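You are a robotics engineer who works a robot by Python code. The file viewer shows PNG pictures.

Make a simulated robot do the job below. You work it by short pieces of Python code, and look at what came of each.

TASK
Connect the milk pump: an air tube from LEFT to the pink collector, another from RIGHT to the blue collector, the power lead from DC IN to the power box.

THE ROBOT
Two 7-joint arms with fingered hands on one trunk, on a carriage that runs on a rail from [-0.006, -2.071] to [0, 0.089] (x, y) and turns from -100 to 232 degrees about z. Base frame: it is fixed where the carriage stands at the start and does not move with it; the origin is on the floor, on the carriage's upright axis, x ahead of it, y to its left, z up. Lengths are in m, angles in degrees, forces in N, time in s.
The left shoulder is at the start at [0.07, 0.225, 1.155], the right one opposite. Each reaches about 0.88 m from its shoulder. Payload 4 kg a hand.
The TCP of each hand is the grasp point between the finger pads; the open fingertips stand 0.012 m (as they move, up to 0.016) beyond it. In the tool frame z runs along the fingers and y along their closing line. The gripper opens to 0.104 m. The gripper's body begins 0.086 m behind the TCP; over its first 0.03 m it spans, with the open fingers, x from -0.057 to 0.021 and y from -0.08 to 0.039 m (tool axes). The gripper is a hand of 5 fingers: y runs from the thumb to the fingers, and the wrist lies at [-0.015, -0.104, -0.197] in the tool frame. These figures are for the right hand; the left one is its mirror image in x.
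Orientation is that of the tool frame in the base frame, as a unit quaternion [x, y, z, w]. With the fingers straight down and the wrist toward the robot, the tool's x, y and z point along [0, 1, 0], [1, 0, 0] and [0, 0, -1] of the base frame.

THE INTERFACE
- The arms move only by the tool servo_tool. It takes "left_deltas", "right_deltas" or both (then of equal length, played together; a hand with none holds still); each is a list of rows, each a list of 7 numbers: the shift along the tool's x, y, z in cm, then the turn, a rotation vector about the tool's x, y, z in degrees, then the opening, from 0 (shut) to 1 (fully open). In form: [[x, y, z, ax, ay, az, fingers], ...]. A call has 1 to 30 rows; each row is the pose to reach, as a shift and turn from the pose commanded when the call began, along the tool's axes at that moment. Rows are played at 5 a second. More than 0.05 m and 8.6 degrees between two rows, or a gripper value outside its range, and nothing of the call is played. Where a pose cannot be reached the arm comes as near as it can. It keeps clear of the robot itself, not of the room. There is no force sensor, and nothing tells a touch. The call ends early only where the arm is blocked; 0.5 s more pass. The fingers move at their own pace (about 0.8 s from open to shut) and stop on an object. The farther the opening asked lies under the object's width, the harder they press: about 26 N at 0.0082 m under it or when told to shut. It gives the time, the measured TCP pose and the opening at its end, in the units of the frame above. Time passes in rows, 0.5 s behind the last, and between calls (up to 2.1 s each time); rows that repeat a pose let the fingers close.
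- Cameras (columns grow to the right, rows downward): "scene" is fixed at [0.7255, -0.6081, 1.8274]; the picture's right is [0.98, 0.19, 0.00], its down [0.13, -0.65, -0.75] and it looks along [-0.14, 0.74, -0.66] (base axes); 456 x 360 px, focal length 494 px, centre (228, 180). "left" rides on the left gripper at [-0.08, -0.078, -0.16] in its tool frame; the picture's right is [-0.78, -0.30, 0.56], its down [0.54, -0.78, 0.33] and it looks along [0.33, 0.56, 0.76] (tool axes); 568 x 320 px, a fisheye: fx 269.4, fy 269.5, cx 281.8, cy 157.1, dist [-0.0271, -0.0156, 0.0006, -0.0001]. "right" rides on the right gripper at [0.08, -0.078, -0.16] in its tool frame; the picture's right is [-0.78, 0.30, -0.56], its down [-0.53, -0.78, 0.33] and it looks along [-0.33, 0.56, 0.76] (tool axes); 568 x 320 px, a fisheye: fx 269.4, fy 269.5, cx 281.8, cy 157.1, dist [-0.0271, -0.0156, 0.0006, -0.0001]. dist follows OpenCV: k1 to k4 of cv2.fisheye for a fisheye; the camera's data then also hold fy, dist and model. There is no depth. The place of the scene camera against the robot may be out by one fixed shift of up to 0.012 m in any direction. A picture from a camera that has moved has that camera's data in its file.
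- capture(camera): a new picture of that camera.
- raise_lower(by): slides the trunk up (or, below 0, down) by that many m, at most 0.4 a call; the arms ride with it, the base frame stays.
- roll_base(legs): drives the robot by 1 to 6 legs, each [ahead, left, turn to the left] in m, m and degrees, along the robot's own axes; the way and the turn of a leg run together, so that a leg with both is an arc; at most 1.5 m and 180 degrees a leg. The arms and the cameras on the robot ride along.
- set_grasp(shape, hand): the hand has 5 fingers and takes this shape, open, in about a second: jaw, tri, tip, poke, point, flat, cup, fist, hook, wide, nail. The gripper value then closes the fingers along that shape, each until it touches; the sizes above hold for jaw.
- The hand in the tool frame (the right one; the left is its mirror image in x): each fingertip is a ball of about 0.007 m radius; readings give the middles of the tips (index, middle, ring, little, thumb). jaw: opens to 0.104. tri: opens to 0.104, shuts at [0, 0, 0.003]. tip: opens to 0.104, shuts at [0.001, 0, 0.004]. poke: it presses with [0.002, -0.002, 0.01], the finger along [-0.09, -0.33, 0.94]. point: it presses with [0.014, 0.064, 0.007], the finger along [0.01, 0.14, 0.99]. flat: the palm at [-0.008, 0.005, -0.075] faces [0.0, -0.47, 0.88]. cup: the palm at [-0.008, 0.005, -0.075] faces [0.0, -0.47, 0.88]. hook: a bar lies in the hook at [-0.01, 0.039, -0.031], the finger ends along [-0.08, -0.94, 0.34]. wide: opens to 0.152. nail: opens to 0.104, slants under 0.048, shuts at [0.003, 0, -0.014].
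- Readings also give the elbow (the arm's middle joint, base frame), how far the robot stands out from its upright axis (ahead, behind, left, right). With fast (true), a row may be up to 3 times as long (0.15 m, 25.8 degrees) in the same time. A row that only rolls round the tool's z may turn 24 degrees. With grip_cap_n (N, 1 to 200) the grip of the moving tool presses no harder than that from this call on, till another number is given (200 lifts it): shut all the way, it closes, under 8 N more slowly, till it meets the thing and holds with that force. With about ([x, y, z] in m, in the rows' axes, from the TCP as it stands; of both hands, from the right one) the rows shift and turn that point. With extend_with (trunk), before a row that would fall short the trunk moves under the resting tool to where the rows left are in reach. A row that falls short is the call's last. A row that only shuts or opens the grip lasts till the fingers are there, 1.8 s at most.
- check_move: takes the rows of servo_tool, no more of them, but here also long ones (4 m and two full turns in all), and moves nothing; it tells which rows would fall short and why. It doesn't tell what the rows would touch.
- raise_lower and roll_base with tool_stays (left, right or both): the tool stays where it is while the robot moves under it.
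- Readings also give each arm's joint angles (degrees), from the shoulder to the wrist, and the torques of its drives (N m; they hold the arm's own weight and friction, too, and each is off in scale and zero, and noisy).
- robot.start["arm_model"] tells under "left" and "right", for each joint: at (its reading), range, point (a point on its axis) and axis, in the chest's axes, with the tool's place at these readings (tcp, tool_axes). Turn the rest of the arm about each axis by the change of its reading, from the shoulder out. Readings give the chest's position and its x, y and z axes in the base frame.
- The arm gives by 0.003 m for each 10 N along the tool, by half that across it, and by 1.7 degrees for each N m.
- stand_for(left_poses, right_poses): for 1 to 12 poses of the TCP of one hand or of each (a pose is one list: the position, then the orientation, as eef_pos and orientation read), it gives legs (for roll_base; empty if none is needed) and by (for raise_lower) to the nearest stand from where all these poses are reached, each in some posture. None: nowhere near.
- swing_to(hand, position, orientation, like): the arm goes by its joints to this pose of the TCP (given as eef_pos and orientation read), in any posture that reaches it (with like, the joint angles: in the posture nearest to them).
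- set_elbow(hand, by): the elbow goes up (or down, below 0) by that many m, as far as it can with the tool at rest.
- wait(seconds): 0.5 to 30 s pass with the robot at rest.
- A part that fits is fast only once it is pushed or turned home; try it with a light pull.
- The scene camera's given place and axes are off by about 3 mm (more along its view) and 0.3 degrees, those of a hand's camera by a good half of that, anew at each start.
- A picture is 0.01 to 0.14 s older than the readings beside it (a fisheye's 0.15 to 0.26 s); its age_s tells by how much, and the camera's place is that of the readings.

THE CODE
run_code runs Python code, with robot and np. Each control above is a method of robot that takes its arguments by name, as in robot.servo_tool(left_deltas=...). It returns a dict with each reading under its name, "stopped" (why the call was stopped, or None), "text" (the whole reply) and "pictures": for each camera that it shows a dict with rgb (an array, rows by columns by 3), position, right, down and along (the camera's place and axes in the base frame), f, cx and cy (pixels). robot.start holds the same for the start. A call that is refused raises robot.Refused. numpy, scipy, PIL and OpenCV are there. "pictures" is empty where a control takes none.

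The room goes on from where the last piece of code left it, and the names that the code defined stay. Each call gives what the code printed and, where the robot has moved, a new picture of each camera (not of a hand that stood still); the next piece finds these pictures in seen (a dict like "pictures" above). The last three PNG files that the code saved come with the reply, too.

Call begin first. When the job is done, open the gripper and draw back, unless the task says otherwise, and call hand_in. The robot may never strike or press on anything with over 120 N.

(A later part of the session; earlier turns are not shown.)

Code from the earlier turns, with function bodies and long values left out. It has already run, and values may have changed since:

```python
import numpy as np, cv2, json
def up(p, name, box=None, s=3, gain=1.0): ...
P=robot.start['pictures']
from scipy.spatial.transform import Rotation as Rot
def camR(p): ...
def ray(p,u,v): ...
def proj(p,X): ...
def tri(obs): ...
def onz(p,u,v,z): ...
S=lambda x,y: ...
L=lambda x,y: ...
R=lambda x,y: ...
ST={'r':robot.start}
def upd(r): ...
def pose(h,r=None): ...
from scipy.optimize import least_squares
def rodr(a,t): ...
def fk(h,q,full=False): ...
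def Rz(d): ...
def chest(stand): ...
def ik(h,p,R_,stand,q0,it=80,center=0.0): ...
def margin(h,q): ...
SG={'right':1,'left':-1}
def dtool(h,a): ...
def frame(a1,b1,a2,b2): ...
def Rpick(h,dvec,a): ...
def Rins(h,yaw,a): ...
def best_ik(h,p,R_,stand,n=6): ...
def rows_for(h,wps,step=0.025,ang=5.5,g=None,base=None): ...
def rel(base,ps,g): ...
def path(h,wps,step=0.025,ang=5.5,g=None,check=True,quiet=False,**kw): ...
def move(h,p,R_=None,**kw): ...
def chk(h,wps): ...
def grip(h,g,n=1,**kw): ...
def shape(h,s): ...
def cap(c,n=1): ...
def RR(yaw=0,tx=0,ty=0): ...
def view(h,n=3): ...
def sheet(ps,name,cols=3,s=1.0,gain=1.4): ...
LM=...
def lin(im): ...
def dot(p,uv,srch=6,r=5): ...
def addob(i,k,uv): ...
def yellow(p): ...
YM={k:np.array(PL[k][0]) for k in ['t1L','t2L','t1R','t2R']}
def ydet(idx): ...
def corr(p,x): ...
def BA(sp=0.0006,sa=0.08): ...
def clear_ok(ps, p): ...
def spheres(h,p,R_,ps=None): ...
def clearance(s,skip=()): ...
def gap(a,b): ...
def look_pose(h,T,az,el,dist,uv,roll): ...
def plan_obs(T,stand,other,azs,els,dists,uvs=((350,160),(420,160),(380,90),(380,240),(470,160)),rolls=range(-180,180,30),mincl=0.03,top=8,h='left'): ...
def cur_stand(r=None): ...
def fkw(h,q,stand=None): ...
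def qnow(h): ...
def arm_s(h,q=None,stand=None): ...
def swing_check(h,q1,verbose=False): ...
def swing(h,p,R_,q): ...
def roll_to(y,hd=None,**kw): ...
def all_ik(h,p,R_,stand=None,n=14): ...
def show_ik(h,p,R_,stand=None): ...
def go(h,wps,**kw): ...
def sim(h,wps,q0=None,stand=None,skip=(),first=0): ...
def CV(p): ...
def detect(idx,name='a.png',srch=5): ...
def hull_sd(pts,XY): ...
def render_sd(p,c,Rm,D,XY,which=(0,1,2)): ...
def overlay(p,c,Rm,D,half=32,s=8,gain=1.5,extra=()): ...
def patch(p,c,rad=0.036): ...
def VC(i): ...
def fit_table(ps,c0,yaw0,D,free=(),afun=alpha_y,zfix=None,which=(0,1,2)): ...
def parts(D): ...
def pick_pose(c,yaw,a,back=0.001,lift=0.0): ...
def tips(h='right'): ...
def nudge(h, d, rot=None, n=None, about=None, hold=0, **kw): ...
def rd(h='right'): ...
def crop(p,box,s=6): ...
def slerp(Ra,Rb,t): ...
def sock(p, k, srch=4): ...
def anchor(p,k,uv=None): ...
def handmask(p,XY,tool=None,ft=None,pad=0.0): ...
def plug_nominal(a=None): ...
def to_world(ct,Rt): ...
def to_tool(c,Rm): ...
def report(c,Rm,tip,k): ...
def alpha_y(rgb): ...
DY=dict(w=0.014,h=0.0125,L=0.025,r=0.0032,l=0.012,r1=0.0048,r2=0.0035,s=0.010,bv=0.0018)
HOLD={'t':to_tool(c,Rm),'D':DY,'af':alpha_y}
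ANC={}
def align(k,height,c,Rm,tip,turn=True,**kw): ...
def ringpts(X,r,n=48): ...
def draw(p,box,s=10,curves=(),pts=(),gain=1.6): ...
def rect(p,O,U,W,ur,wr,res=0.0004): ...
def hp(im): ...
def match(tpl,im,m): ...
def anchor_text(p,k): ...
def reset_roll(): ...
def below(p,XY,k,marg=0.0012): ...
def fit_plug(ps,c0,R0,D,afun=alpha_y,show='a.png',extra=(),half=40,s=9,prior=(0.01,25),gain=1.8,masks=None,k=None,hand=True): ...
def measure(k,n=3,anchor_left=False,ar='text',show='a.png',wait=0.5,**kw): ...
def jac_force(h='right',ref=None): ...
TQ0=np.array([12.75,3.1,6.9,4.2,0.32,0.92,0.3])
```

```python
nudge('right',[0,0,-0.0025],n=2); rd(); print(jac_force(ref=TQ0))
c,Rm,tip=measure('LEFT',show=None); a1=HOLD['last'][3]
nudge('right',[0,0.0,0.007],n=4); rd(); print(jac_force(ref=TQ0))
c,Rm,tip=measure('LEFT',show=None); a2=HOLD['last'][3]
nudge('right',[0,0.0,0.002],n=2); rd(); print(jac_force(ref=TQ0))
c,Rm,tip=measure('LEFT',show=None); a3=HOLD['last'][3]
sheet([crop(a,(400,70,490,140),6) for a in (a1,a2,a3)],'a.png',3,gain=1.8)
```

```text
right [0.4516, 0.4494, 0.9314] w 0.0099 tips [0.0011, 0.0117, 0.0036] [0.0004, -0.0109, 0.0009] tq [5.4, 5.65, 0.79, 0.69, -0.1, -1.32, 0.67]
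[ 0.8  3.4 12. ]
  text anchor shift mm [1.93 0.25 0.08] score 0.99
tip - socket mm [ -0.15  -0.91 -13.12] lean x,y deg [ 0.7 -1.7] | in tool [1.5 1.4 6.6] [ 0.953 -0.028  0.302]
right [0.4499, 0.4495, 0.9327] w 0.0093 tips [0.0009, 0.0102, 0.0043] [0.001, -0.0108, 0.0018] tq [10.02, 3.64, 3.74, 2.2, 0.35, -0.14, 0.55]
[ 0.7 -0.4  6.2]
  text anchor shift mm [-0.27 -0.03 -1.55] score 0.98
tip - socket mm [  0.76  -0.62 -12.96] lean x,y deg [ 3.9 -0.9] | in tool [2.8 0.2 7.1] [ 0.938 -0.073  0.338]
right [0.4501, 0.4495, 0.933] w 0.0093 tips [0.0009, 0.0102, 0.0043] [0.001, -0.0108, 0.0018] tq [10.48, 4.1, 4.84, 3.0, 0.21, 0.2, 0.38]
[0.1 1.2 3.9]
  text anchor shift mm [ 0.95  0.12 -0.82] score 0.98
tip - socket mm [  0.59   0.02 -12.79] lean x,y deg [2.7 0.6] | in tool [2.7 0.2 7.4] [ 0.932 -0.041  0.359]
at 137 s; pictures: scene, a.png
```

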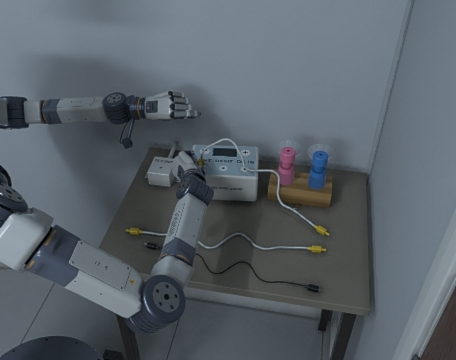

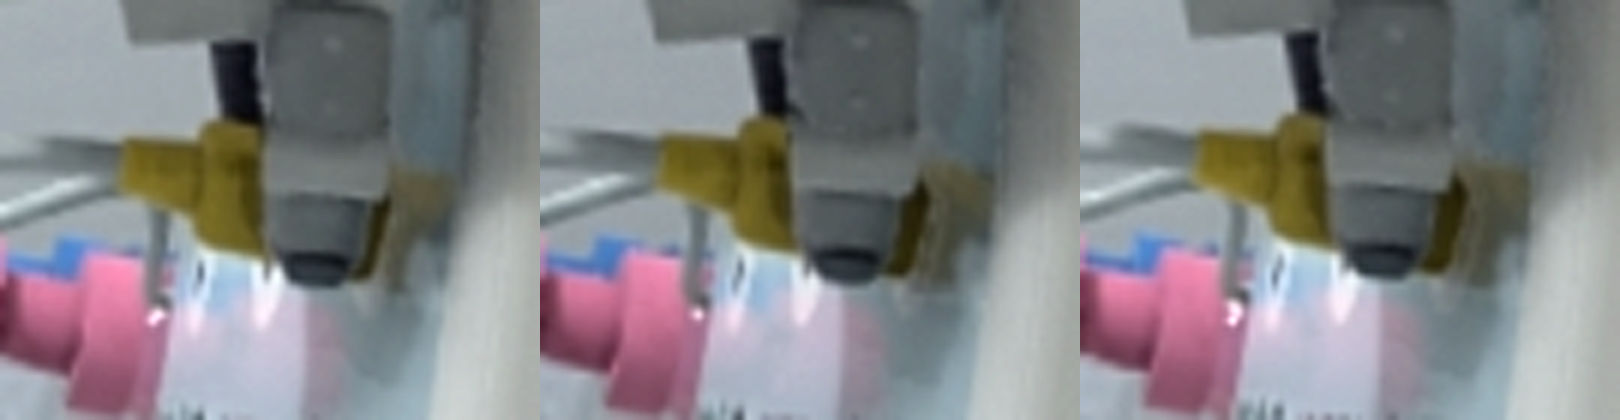

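```python
nudge('right',[0.0005,0.0,0.0035],n=2); rd(); print(jac_force(ref=TQ0))
c,Rm,tip=measure('LEFT',show=None); a1=HOLD['last'][3]
nudge('right',[0,0.0,0.002],n=2); rd(); print(jac_force(ref=TQ0))
c,Rm,tip=measure('LEFT',show=None); a2=HOLD['last'][3]
sheet([crop(a,(400,70,490,140),6) for a in (a3,a1,a2)],'a.png',3,gain=1.8)
```

```text
right [0.4513, 0.4498, 0.9337] w 0.0093 tips [0.0009, 0.0102, 0.0043] [0.0033, -0.011, 0.002] tq [13.36, 3.85, 6.88, 4.54, 0.38, 0.92, 0.27]
[-0.   2.4 -1.2]
  text anchor shift mm [ 1.11  0.14 -1.4 ] score 0.98
tip - socket mm [ -0.06   0.8  -12.  ] lean x,y deg [-1.1  2.9] | in tool [3.  0.3 6.7] [0.925 0.038 0.378]
right [0.4523, 0.449, 0.9341] w 0.0099 tips [0.0012, 0.0108, 0.0031] [0.0025, -0.0112, 0.0015] tq [17.29, 2.48, 10.12, 6.11, 0.34, 2.18, 0.07]
[-1.  -0.8 -6.9]
  text anchor shift mm [ 0.59  0.08 -1.1 ] score 0.97
tip - socket mm [ -0.12   0.44 -11.37] lean x,y deg [-3.4  1.9] | in tool [2.9 0.4 7.3] [0.935 0.067 0.349]
at 140 s; pictures: scene, a.png
```

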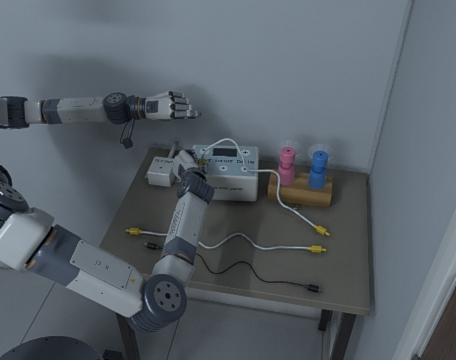

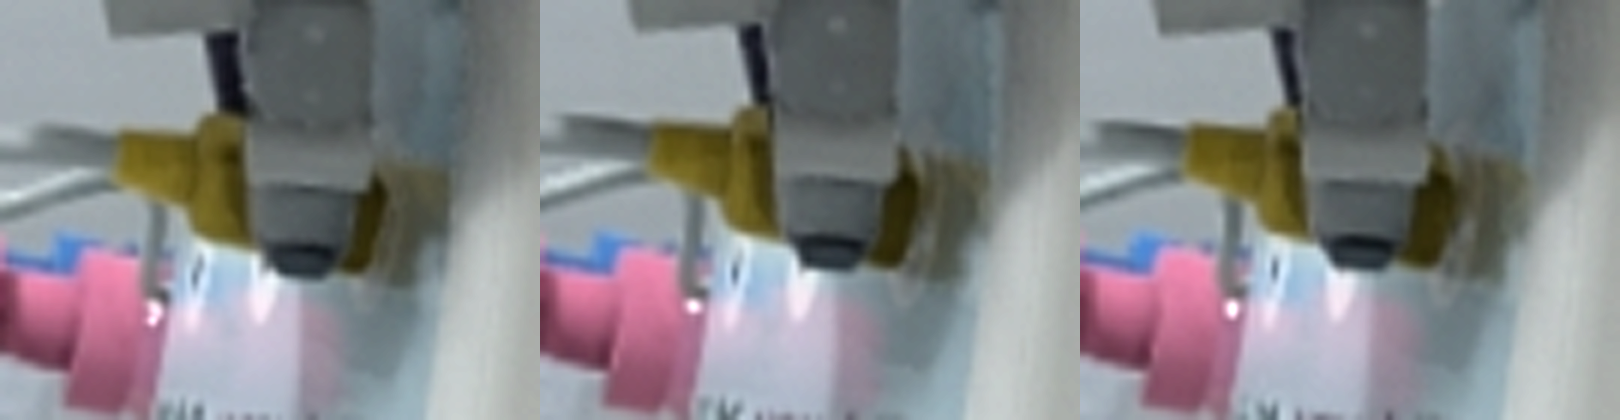

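```python
nudge('right',[-0.0005,0.0,-0.009],n=4); rd(); print(jac_force(ref=TQ0))
c,Rm,tip=measure('LEFT',show=None); a1=HOLD['last'][3]
nudge('right',[0,0.0,0.005],n=3); rd(); print(jac_force(ref=TQ0))
grip('right',0.34,1); rd()
a2=cap('left',3)
zt=pose('right')[1][:,2]
nudge('right',-0.035*zt+[0,0,0.004],n=7); rd()
a3=cap('left',3)
sheet([crop(a,(380,50,490,160),5) for a in (a1,a2,a3)],'a.png',3,gain=1.8)
```

```text
right [0.449, 0.451, 0.9315] w 0.0115 tips [0.0012, 0.0108, 0.0031] [0.0001, -0.0117, 0.0021] tq [9.84, 4.03, 4.79, 3.49, 0.27, 0.22, 0.36]
[0.7 2.  3.4]
  text anchor shift mm [ 1.15  0.15 -0.06] score 0.99
tip - socket mm [ -0.4    0.68 -12.51] lean x,y deg [0.7 0.5] | in tool [ 1.  -1.   6.4] [ 0.94  -0.012  0.342]
right [0.4509, 0.4498, 0.9306] w 0.01 tips [0.0012, 0.0108, 0.0031] [-0.0001, -0.0108, 0.0012] tq [12.55, 4.56, 6.02, 3.86, 0.1, 0.64, 0.37]
[-0.6  2.6  0.8]
right [0.4513, 0.4484, 0.9324] w 0.0379 tips [-0.0001, 0.0245, 0.0037] [0.0004, -0.0257, 0.0025] tq [12.02, 2.5, 6.6, 4.59, 0.33, 0.9, 0.29]
right [0.4392, 0.4192, 0.9494] w 0.0379 tips [-0.0001, 0.0245, 0.0037] [0.0004, -0.0257, 0.0025] tq [11.7, 3.48, 6.21, 4.5, 0.18, 0.91, 0.32]
at 146 s; pictures: scene, right, a.png
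```

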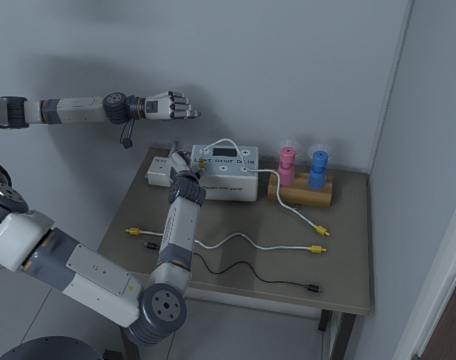

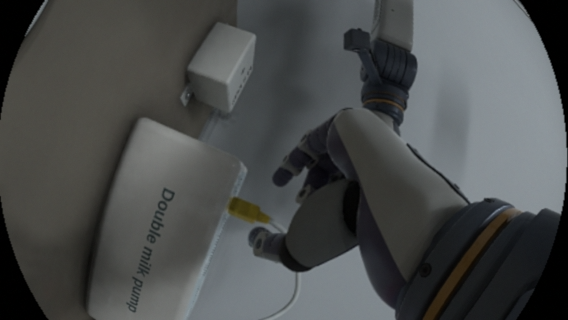

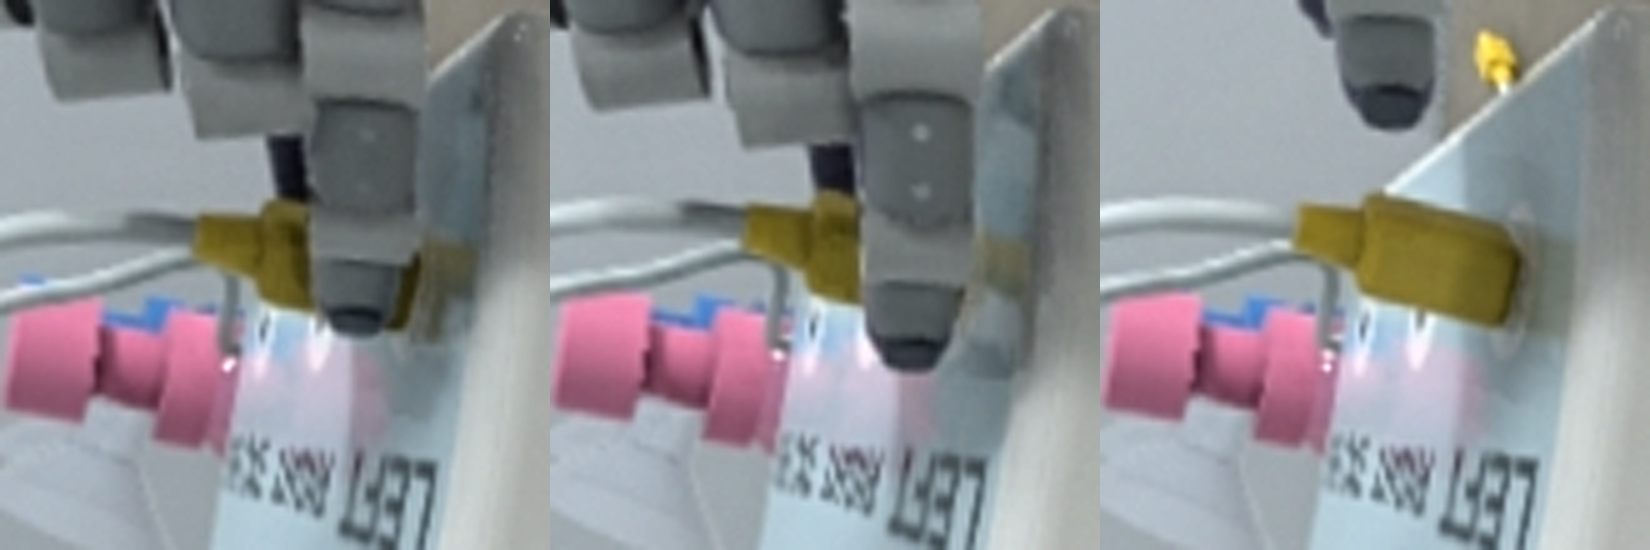

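```python
pl=cap('left',4); pr=cap('right',4); AL=dict(ANC['L']); AL['rgb']=pl['rgb']; AR_=anchor_text(pr,'LEFT')
c0=LM['LEFT']+[0,0,0.0125]
c,Rm,tip=fit_plug([AL,AR_],c0,Rm,DY,extra=[LM['LEFT']],k='LEFT',hand=False); print((tip-LM['LEFT'])*1000,np.degrees(Rm[:2,0]))
print('RIGHT dot in left view',sock(AL,'DC'),proj(AL,LM['DC']))
zt=pose('right')[1][:,2]
go('right',[(pose('right')[0]-0.06*zt+[0,0,0.02],pose('right')[1])],step=0.015)
pl0,Rl0=pose('left')
go('left',[(pl0+[-0.05,-0.015,0.06],Rl0),(pl0+[-0.12,-0.09,0.16],Rl0)])
up(cap('scene',3),'b.png',(80,100,390,330),4,1.5)
```

```text
text anchor shift mm [ 0.2   0.03 -2.28] score 0.95
[ -1.1247   0.9166 -11.7827] [-0.7835  2.3666]
RIGHT dot in left view [425.7571 104.1615] [431.4655 115.123 ]
right at [0.4206 0.3642 0.9898] err mm [ 0.7546 -1.8944  0.2707] deg 0.1 q [35.1, 52.3, -50.2, 117.5, 77.4, -23.4, -96.2] elbow [0.5036, -0.156, 1.0446]
   clear (0.082, 'pump', 0) 0.123
left at [0.2945 0.4548 1.1942] err mm [-1.   0.3  0.9] deg 0.14 q [79.9, 62.4, -81.1, 132.1, -13.1, -22.0, 50.3] elbow [-0.2344, 0.5215, 1.1897]
   clear (0.051, 'wallY', 6) 0.175
at 150 s; pictures: scene, right, left, a.png, b.png
```

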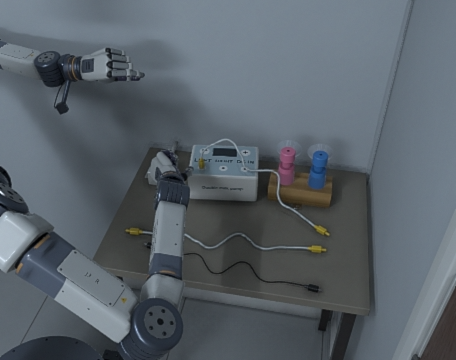

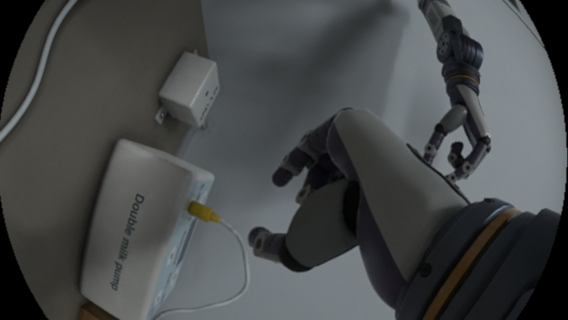

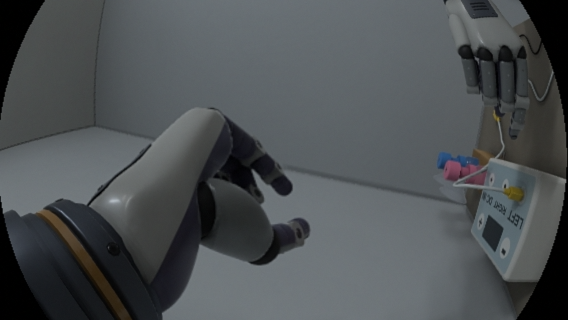

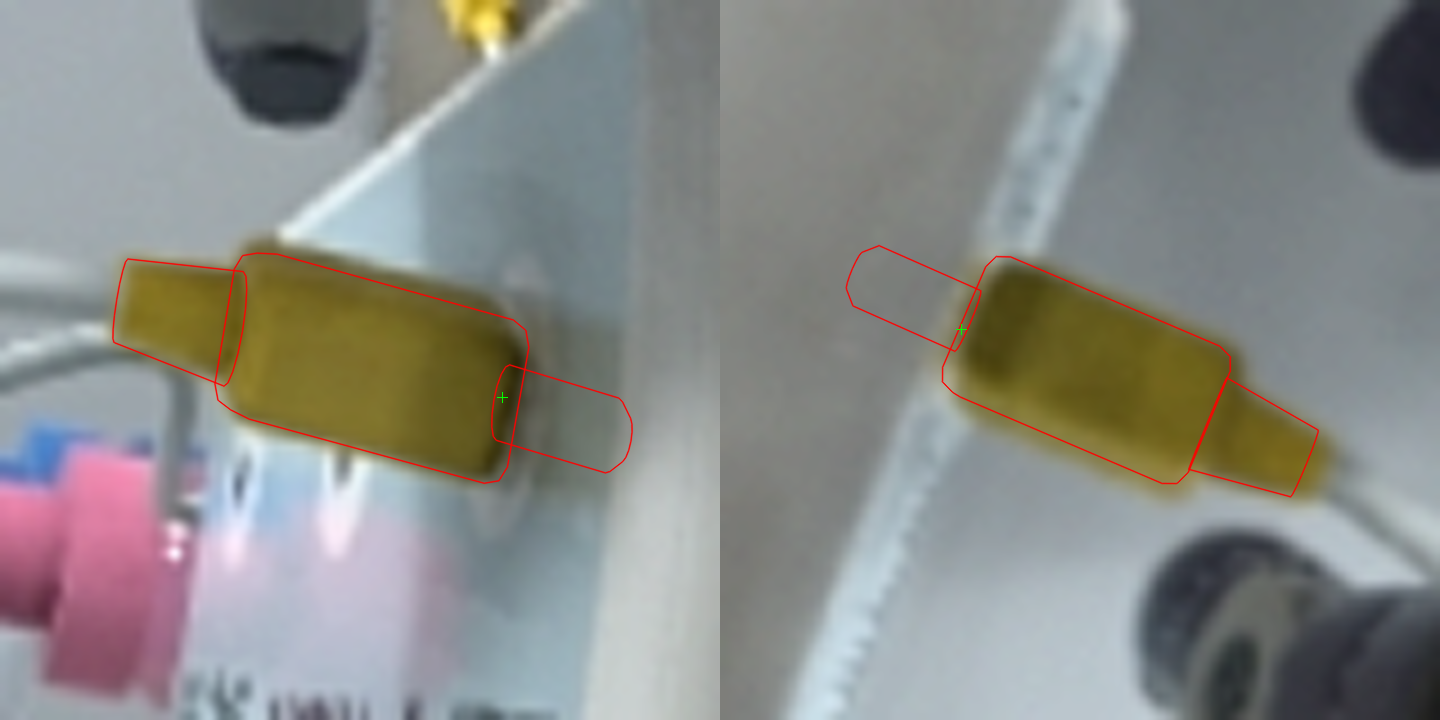

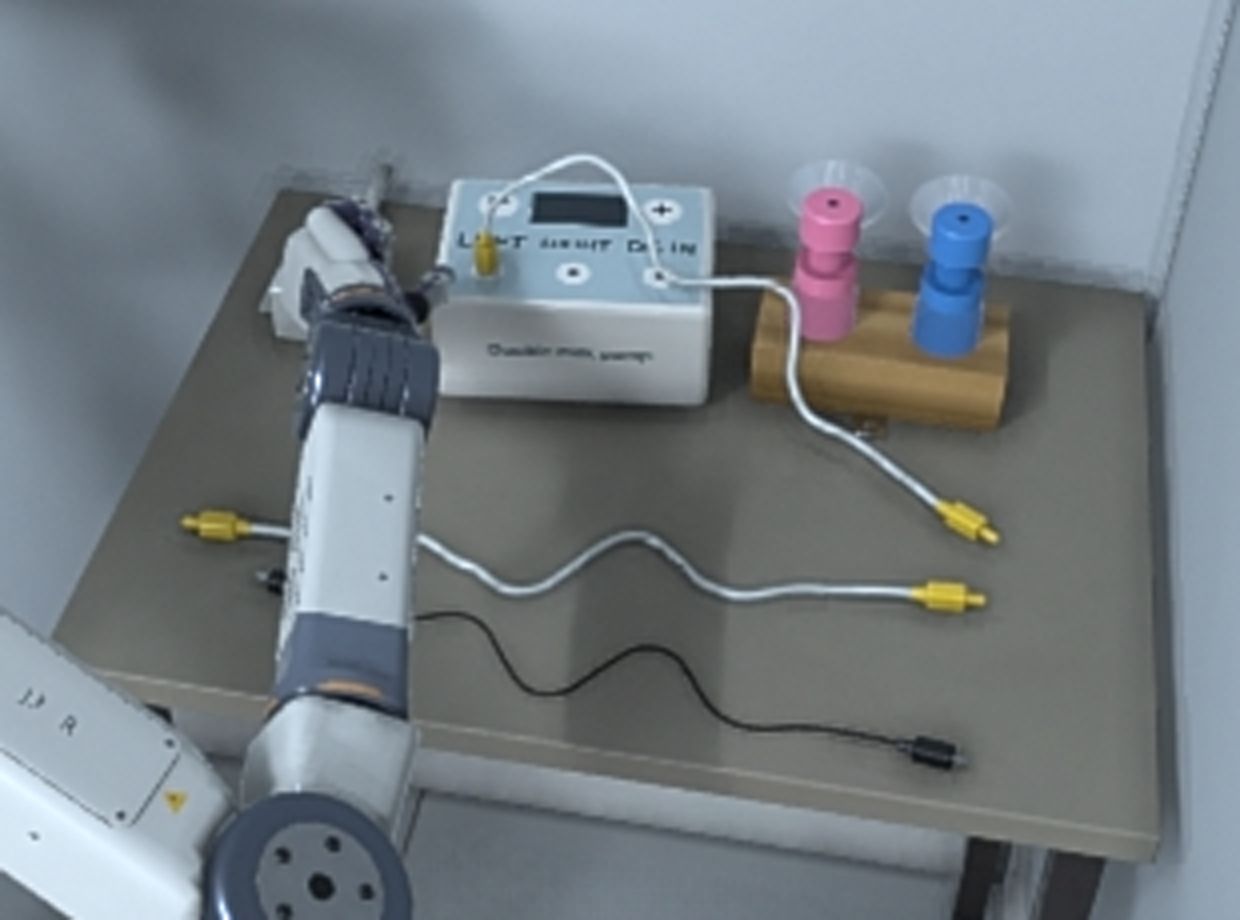

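```python
DY=dict(w=0.014,h=0.0135,L=0.025,r=0.0032,l=0.012,r1=0.0048,r2=0.0035,s=0.0105,bv=0.0012); HOLD['D']=DY
# scene camera: one fixed shift, from the sockets
SP=dict(P['scene']); obs={'pink':S(1042,154),'blue':S(1204,174),'DC':S(824,245),'box':S(405,238)}
def fs(x):
    q=dict(SP); q['position']=SP['position']+x; return np.r_[np.concatenate([proj(q,LM[k])-np.array(o[1:]) for k,o in obs.items()]),x/0.02]
SSH=least_squares(fs,np.zeros(3),x_scale=0.001).x; print('scene shift',SSH,fs(SSH).round(2))
def SC(p): q=dict(p); q['position']=p['position']+SSH; return q
ps_=SC(cap('scene',3)); B=lambda x,y:(80+(x+.5)/4-.5,100+(y+.5)/4-.5)
a_=onz(ps_,*B(965,521),0.827); b_=onz(ps_,*B(993,539),0.827); c_=onz(ps_,*B(900,481),0.827); print(a_,np.degrees(np.arctan2(*(b_-c_)[1::-1])))
yaw=np.degrees(np.arctan2(*(b_-c_)[1::-1])); A=-45
pp,Rp=pick_pose(a_,yaw,A); print(pp)
for st in [(0,49.4,1.214),(0,49.4,1.15),(0.04,49.4,1.15)]:
    print(st); show_ik('right',pp,Rp,st)
print(clearance(spheres('right',pp,Rp),skip=('table',)))
```

```text
scene shift [ 0.0121  0.0038 -0.0049] [-0.18  0.05  0.04 -0.11  0.08  0.07  0.16  0.01  0.6   0.19 -0.25]
[0.8089 0.3598 0.827 ] -32.96294145211189
[0.8058 0.3618 0.8304]
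(0, 49.4, 1.214)
    [  75.   14. -120.   25. -133.   39. -147.] 23 elbow [0.47 0.11 1.12] (0.012, 'pump', 1)
    [ 58.   8. -24.  25. -23. -43.   4.] 23 elbow [0.44 0.1  1.05] (0.012, 'pump', 1)
    [ 57.   0.  14.  25. -53. -37.  -6.] 23 elbow [0.41 0.13 1.05] (0.012, 'pump', 1)
    [ 60.  -5.  41.  25. -76. -32. -11.] 18 elbow [0.4  0.15 1.06] (0.012, 'pump', 1)
    [  77.   -6.  131.   25.  -12.   18. -161.] 11 elbow [0.41 0.17 1.12] (0.012, 'pump', 1)
    [ 62.  -7.  58.  25.  88.  28. 168.] 4 elbow [0.4  0.16 1.07] (0.012, 'pump', 1)
(0, 49.4, 1.15)
    [ 72.  23. -84.  41.  24. -53.  21.] 39 elbow [0.5  0.06 1.06] (0.012, 'pump', 1)
    [ 55.   5.  -5.  41. -30. -51. -13.] 28 elbow [0.43 0.11 0.97] (0.012, 'pump', 1)
    [  85.   20. -121.   41. -132.   46. -146.] 26 elbow [0.5  0.08 1.11] (0.012, 'pump', 1)
    [ 55.  -2.  15.  41. -45. -47. -21.] 21 elbow [0.4  0.13 0.97] (0.012, 'pump', 1)
    [ 61. -11.  45.  41. -67. -38. -30.] 12 elbow [0.37 0.17 1.  ] (0.012, 'pump', 1)
    [ 75. -16.  91.  41.  73.  22. 149.] 7 elbow [0.37 0.2  1.06] (0.012, 'pump', 1)
(0.04, 49.4, 1.15)
    [ 67.  32. -76.  54.  18. -58.  20.] 52 elbow [0.52 0.05 1.04] (0.012, 'pump', 1)
    [ 51.  21. -30.  54.  -8. -59.  -3.] 44 elbow [0.47 0.07 0.96] (0.012, 'pump', 1)
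    [ 48.  14. -16.  54. -17. -58. -11.] 37 elbow [0.44 0.09 0.94] (0.012, 'pump', 1)
    [ 47.   5.   4.  54. -30. -54. -23.] 28 elbow [0.41 0.13 0.94] (0.012, 'pump', 1)
    [ 60. -17.  59.  54. 117.  34. 131.] 6 elbow [0.35 0.22 1.  ] (0.012, 'pump', 1)
    [ 80. -19. 105.  54. -93. -14. -59.] 4 elbow [0.35 0.25 1.09] (0.012, 'pump', 1)
(0.012, 'pump', 5)
at 150 s; pictures: none, as the robot has not moved
```

```python
A=-58; pp,Rp=pick_pose(a_,yaw,A); print(clearance(spheres('right',pp,Rp),skip=('table',)))
r=upd(robot.set_elbow(hand='left',by=-0.13)); print(r['left_elbow'],clearance(arm_s('left')))
p0,R0=pose('right')
go('right',[(p0+[0.05,-0.06,0.10],R0)])
roll_to(0.04); r=upd(robot.raise_lower(by=-0.04)); print(cur_stand())
for h in SG: print(h,pose(h)[0],qnow(h),r[h+'_elbow'],clearance(arm_s(h)))
p0,R0=pose('right')
wps=[([0.60,0.30,1.06],slerp(R0,Rp,0.5)),([0.77,0.32,1.02],Rp),(pp+[0.0,-0.02,0.10],Rp)]
sim('right',wps); print(chk('right',wps))
```

```text
(0.028, 'pump', 5)
[-0.2102, 0.4928, 1.0627] (0.079, 'wallY', 6)
right at [0.4695 0.3043 1.088 ] err mm [-1.3 -0.2 -1.5] deg 0.38 q [38.2, 67.1, -38.7, 123.0, 102.3, -29.7, -104.8] elbow [0.5159, -0.2161, 1.1107]
   clear (0.195, 'pump', 0) 0.191
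stand (0.039, np.float64(49.39621942218239), 1.2148)
(0.0414, np.float64(49.39994822703328), 1.1758)
right [0.4718 0.3446 1.0494] [  38.1   66.9  -38.5  122.8  102.3  -29.8 -104.9] [0.5177, -0.1743, 1.0685] (0.139, 'pump', 0)
left [0.2951 0.4951 1.1546] [ 44.4  50.8 -39.3 131.9  32.5 -26.2  -8.8] [-0.209, 0.533, 1.0287] (0.038, 'wallY', 6)
sim: clear (0.074, 'blue', 1) gap 0.201 margin 17 err 0.0 q [ 62.  35. -46.  63.  24. -67.   1.]
every row is in reach
right fingertips at the last pose, as now bent (base frame): [[0.821, 0.361, 0.926], [0.789, 0.347, 0.974], [0.795, 0.34, 0.99], [0.799, 0.335, 1.001], [0.793, 0.319, 0.927]]
at 156 s; pictures: scene, right, left
```

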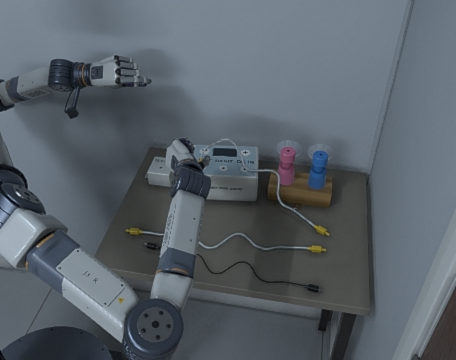

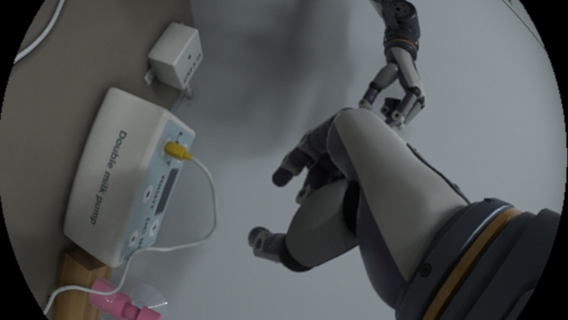

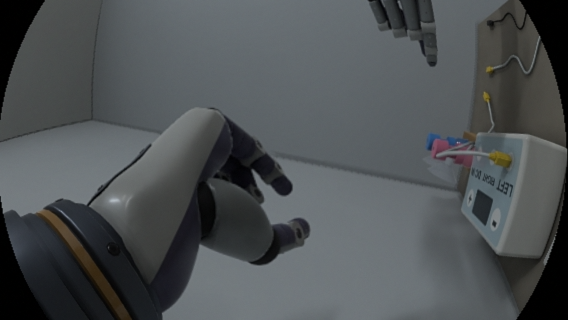

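```python
go('right',wps[:2]); upd(robot.wait(seconds=0.5)); p1=CV(cap('right',3))
go('right',[(pp+[0.02,0.015,0.09],Rp)]); upd(robot.wait(seconds=0.5)); p2=CV(cap('right',3))
sheet([p1,p2],'a.png',2,1.5)
```

```text
right at [0.7704 0.3187 1.0166] err mm [ 0.4 -1.3 -3.4] deg 0.1 q [62.0, 37.6, -37.2, 78.4, 23.6, -83.0, -2.2] elbow [0.5309, 0.0068, 1.0568]
   clear (0.121, 'blue', 1) 0.296
right at [0.8258 0.3775 0.9221] err mm [-0.5514  1.0466  1.1774] deg 0.26 q [65.4, 25.4, -40.5, 46.8, 18.4, -61.4, -5.5] elbow [0.5078, 0.0789, 1.061]
   clear (0.038, 'blue', 1) 0.346
at 163 s; pictures: scene, right, a.png
```

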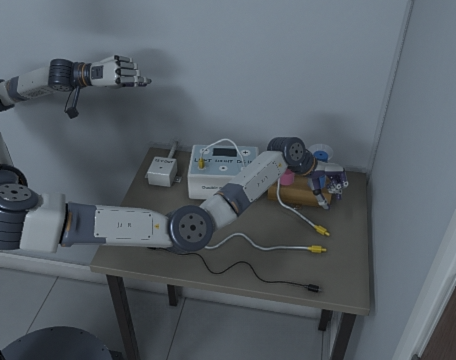

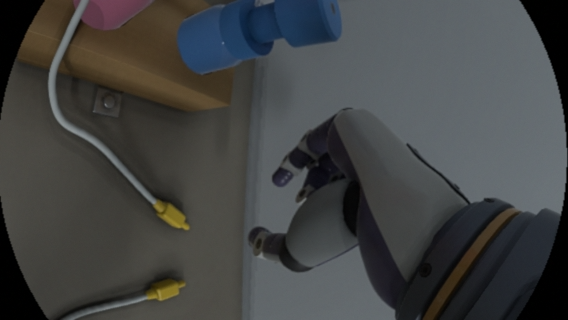

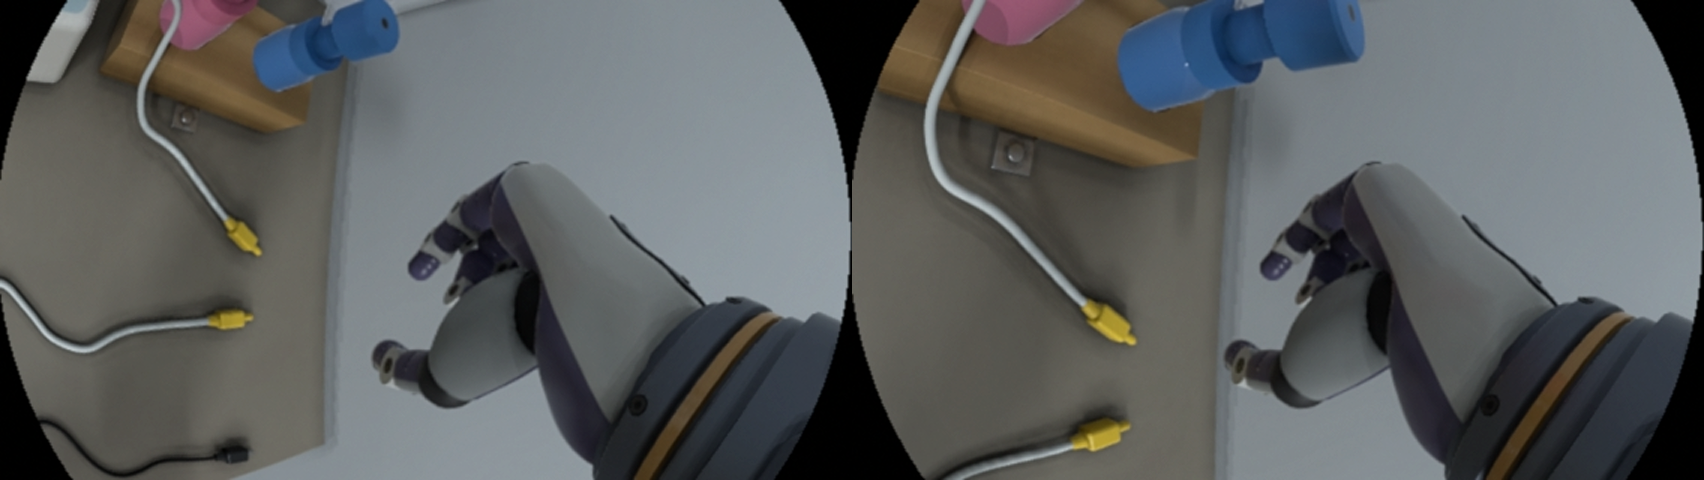

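```python
c,Rm,tip=fit_plug([p1,p2,ps_],a_,Rz(yaw),DY,hand=False,half=30,s=8,gain=1.4); print(c,Rot.from_matrix(Rm).as_euler('ZYX',degrees=True))
c2,Rm2,_,yaw2=fit_table([p1,p2,ps_],a_,yaw,DY); print(c2,yaw2)
c3,_,_,yaw3=fit_table([p1,p2,ps_],YM['t2R'],0,DY); print(c3,yaw3)
c3,_,_,yaw3=fit_table([VC(i) for i in (3,4,5,6,9,10)],YM['t2R'],0,DY); print(c3,yaw3)
```

```text
[0.8089 0.3569 0.8311] [-28.8407  10.1218   8.699 ]
[0.8107 0.3568 0.8284] -31.74784745572204
[0.8001 0.2869 0.8289] 2.3450371258187546
[0.8017 0.2867 0.825 ] 2.284291069141005
at 163 s; pictures: a.png
```

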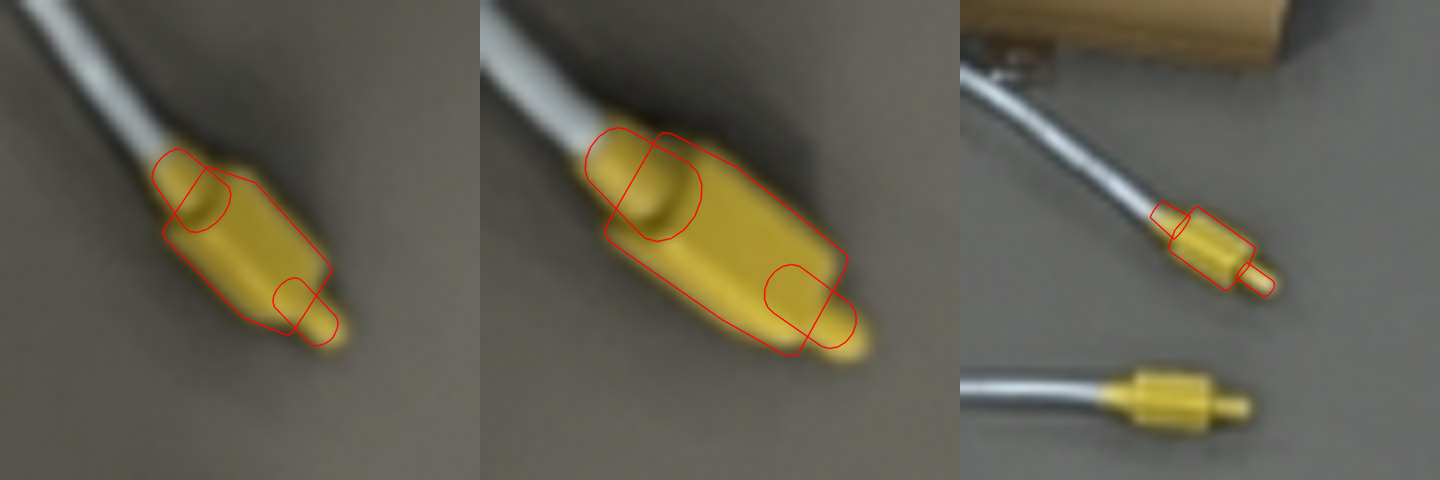

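```python
def edges(p,c,Rm,D,half=28,s=9,gain=1.5):
    im=overlay(p,c,None,D,half,s,gain); uv=proj(p,c); u0,v0=int(uv[0])-half,int(uv[1])-half; T=lambda x:((np.atleast_2d(x)-[u0,v0]+0.5)*s-0.5)
    b=np.array([[sx*D['L']/2,sy*(D['w']/2-0.0004),sz*(D['h']/2-0.0004)] for sx in(-1,1) for sy,sz in((-1,-1),(-1,1),(1,1),(1,-1))]+[[D['L']/2+D['l'],0,0],[-D['L']/2-D['s'],0,0]]); q=T(proj(p,b@Rm.T+c))
    for i,j in [(0,1),(1,2),(2,3),(3,0),(4,5),(5,6),(6,7),(7,4),(0,4),(1,5),(2,6),(3,7),(8,9)]:
        cv2.line(im,tuple((q[i]*16).astype(int)),tuple((q[j]*16).astype(int)),(255,0,0),1,cv2.LINE_AA,4)
    return im
cB,RB,_,_=fit_table([p2],YM['t2R'],0,DY,zfix=0.827); cA,RA,_,yA=fit_table([p2],a_,yaw,DY,zfix=0.827); print(cA,yA,cB)
sheet([overlay(p2,cA,None,DY,28,9),edges(p2,cA,RA,DY),overlay(p2,cB,None,DY,28,9),edges(p2,cB,RB,DY)],'a.png',2,gain=1)
```

```text
[0.8121 0.3561 0.827 ] -31.89628536398735 [0.8014 0.2855 0.827 ]
at 163 s; pictures: a.png
```

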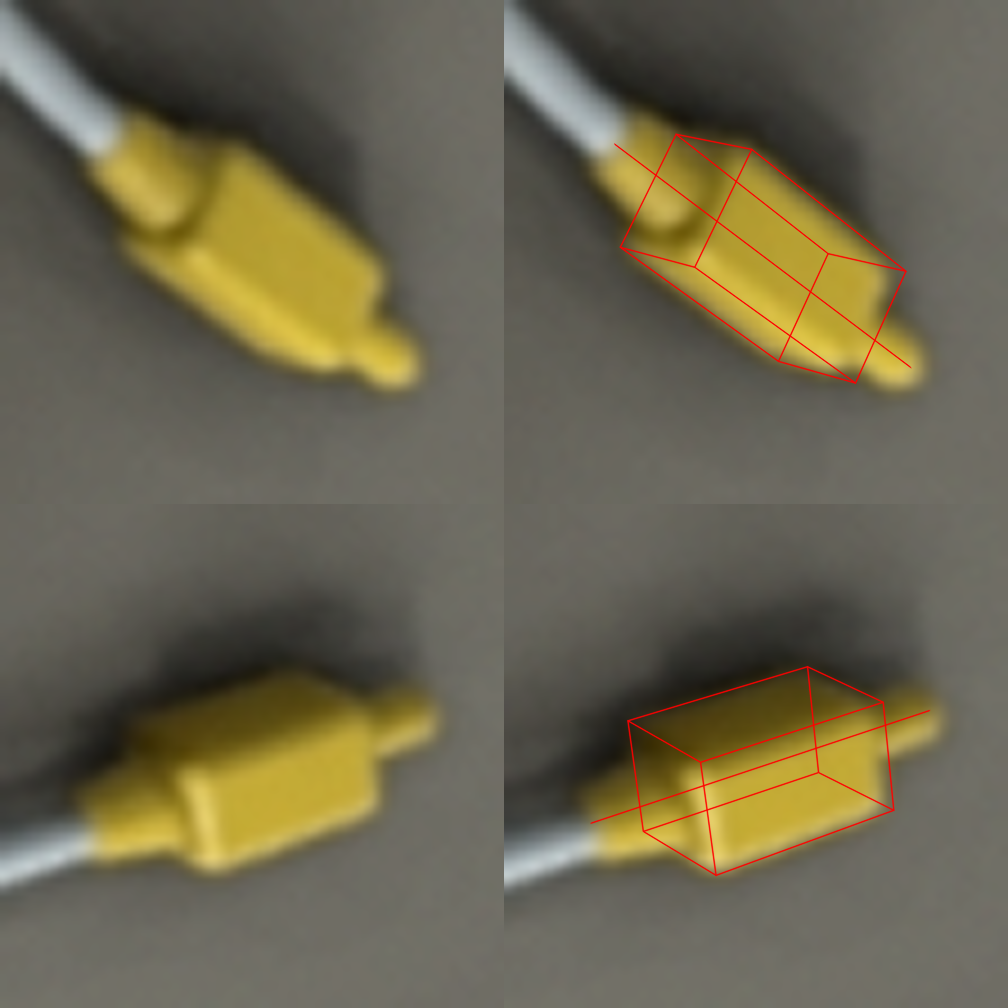

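```python
DY=dict(w=0.014,h=0.0135,L=0.0243,r=0.0032,l=0.0127,r1=0.005,r2=0.0036,s=0.0112,bv=0.0012); HOLD['D']=DY
ZT=0.8212
cA=np.array([0.811,0.3565,0.827]); pp,Rp=pick_pose(cA,-32,A,back=0.0015); print(pp)
grip('right',0.30)
go('right',[(pp+[0.005,0,0.05],Rp),(pp+[0,0,0.018],Rp)],step=0.012)
upd(robot.wait(seconds=0.5)); p3=CV(cap('right',4))
cA,RA,_,yA=fit_table([p3],cA,-32,DY,zfix=0.827); print(cA,yA); print(tips()[[0,4]], tips()[[0,4]].mean(0)-cA)
sheet([overlay(p3,cA,RA,DY,half=60,s=8,gain=1.4,extra=tips()[[0,4]])],'a.png',1,gain=1)
```

```text
[0.808  0.3584 0.8316]
right at [0.8073 0.3591 0.8506] err mm [-0.7202  0.738   0.9774] deg 0.59 q [55.6, 28.1, -40.2, 53.5, 15.8, -56.8, -0.6] elbow [0.4967, 0.0492, 1.0154]
   clear (0.016, 'table', 0) 0.365
[0.81   0.3562 0.827 ] -29.31335071391421
[[0.8215 0.3774 0.8483]
 [0.7963 0.3383 0.8479]] [-0.0011  0.0016  0.0211]
at 166 s; pictures: scene, right, a.png
```

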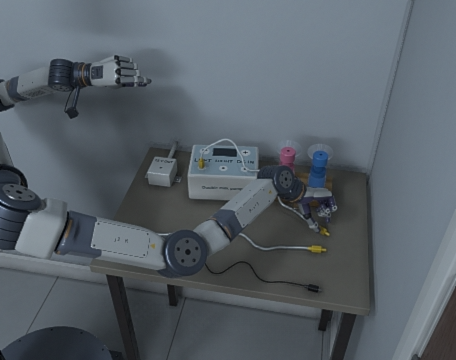

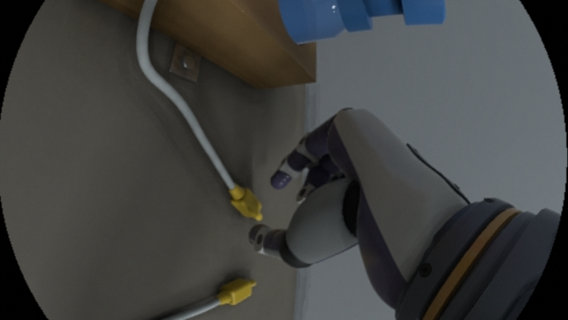

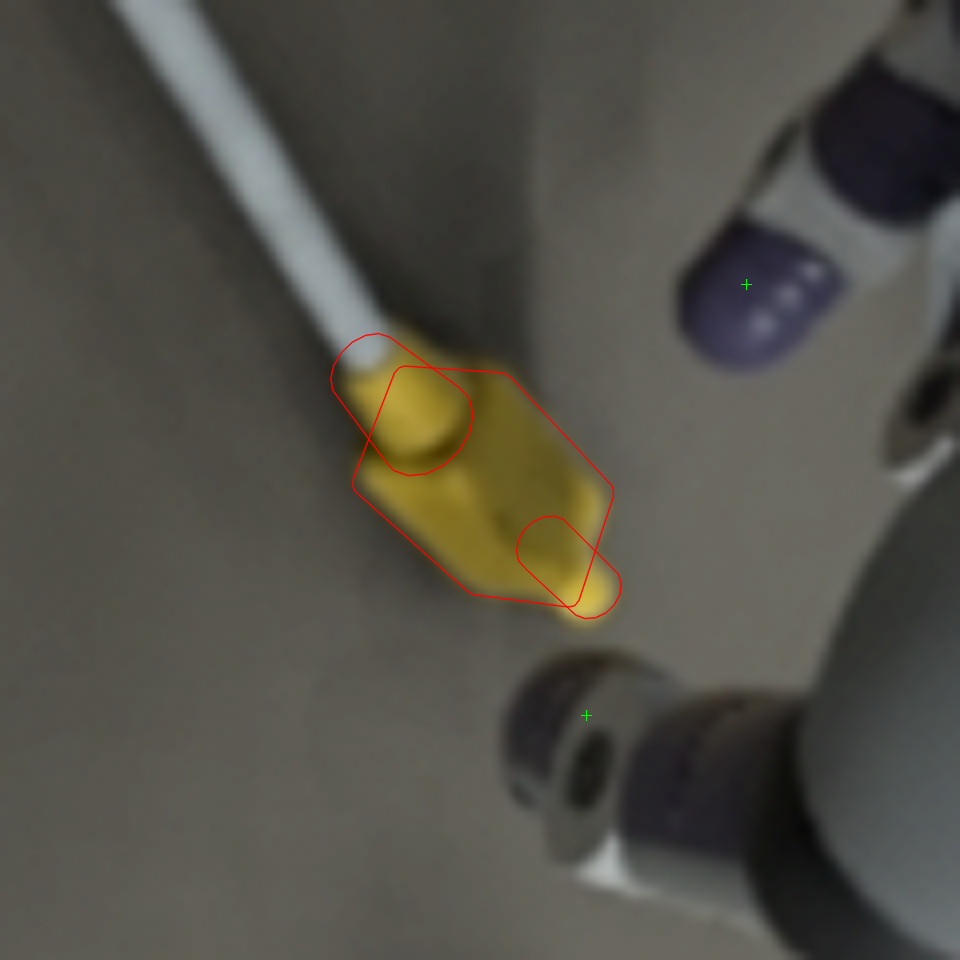

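```python
def tq(h='right'): return np.array(ST['r'][h+'_joint torques'])
def descend(zt,steps=(0.008,0.004,0.002,0.0),xy=(0,0)):
    z=pose('right')[0][2]; ref=None
    for i,dz in enumerate(steps):
        nudge('right',[xy[0] if i==0 else 0,xy[1] if i==0 else 0,zt+dz-z]); z=zt+dz
        if ref is None: ref=tq()
        F=jac_force(ref=ref); print('  z',round(z,4),'read',pose('right')[0],'F',F)
        if F[2]>2.5 and dz<=0.0021: break
descend(0.8318,xy=(-0.0003,-0.0008))
p=cap('right',3)
grip('right',0.19); grip('right',0.0,2,grip_cap_n=26); rd()
pg=cap('right',3)
sheet([crop(p,(215,145,335,265)),crop(pg,(215,145,335,265))],'a.png',2,gain=1.6)
```

```text
z 0.8398 read [0.8096 0.3568 0.8387] F [-0. -0. -0.]
  z 0.8358 read [0.8087 0.358  0.8341] F [-1.6 -1.   1.6]
  z 0.8338 read [0.8075 0.3586 0.8331] F [-0.3 -0.6  0.8]
  z 0.8318 read [0.8078 0.3587 0.8335] F [-1.4 -0.9  3.2]
right [0.807, 0.3596, 0.832] w 0.0181 tips [0.0011, 0.0124, 0.0024] [-0.0004, -0.0107, 0.002] tq [16.96, 4.01, 3.72, 4.76, -0.41, 0.55, 0.26]
at 171 s; pictures: scene, right, a.png
```

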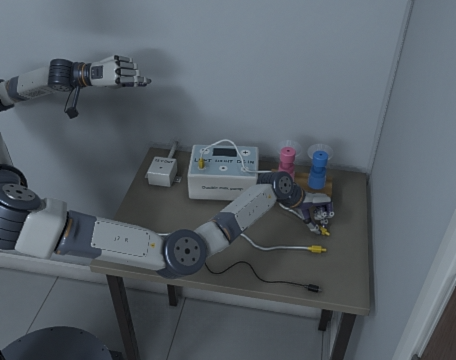

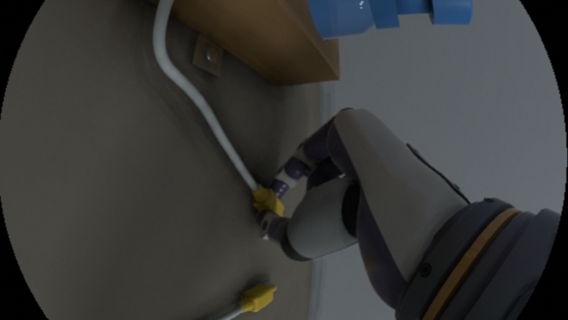

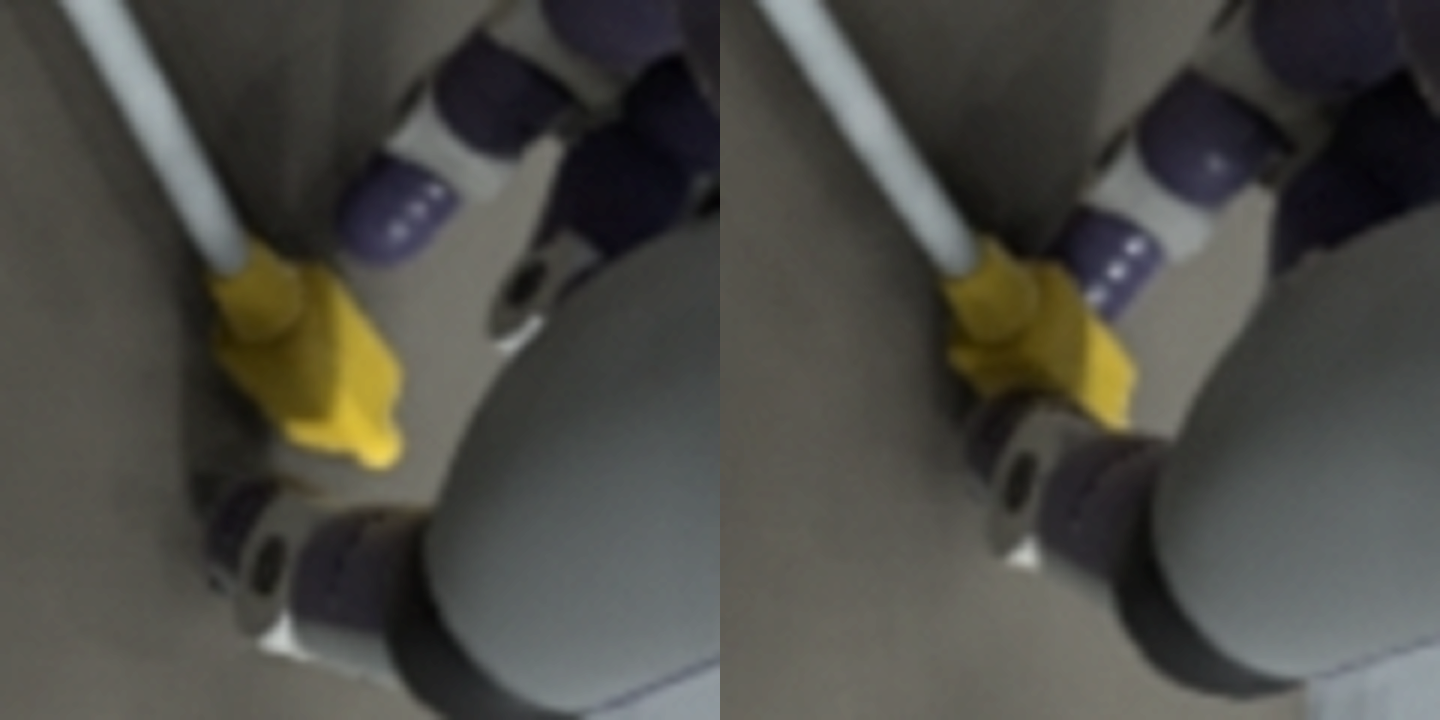

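```python
nudge('right',[0,0,0.02],n=5); rd(); p=cap('right',2)
p0,R0=pose('right'); R1=Rins('right',20,A)
wps=[([0.79,0.35,0.92],slerp(R0,R1,0.15)),([0.76,0.35,1.0],slerp(R0,R1,0.6)),([0.72,0.39,1.05],R1)]
w=sim('right',wps,first=1)
if w[0]>0.015: go('right',wps,step=0.012,ang=4); rd()
pg2=cap('right',2)
sheet([crop(x,(215,145,335,265),4) for x in (pg,p,pg2)],'a.png',3,gain=1.6)
up(cap('scene',3),'b.png',(130,60,390,280),4,1.5)
```

```text
right [0.8068, 0.3576, 0.8503] w 0.0181 tips [0.0011, 0.0124, 0.0024] [0.0012, -0.0108, 0.002] tq [17.56, 3.19, 4.34, 4.64, -0.52, 0.53, 0.26]
sim: clear (0.055, 'pump', 4) gap 0.338 margin 46 err 0.0 q [ 43.  34.  -6.  82.  54. -60.  52.]
right at [0.7226 0.3927 1.0506] err mm [2.6 2.7 0.6] deg 0.28 q [43.6, 29.0, -0.7, 81.0, 49.8, -64.5, 48.0] elbow [0.4823, 0.0076, 0.9748]
   clear (0.091, 'pink', 0) 0.391
right [0.7226, 0.3927, 1.0506] w 0.018 tips [0.0012, 0.0127, 0.0026] [0.0012, -0.0107, 0.0011] tq [14.95, 5.22, 3.15, 5.81, 0.23, 1.01, 0.32]
at 179 s; pictures: scene, right, a.png, b.png
```

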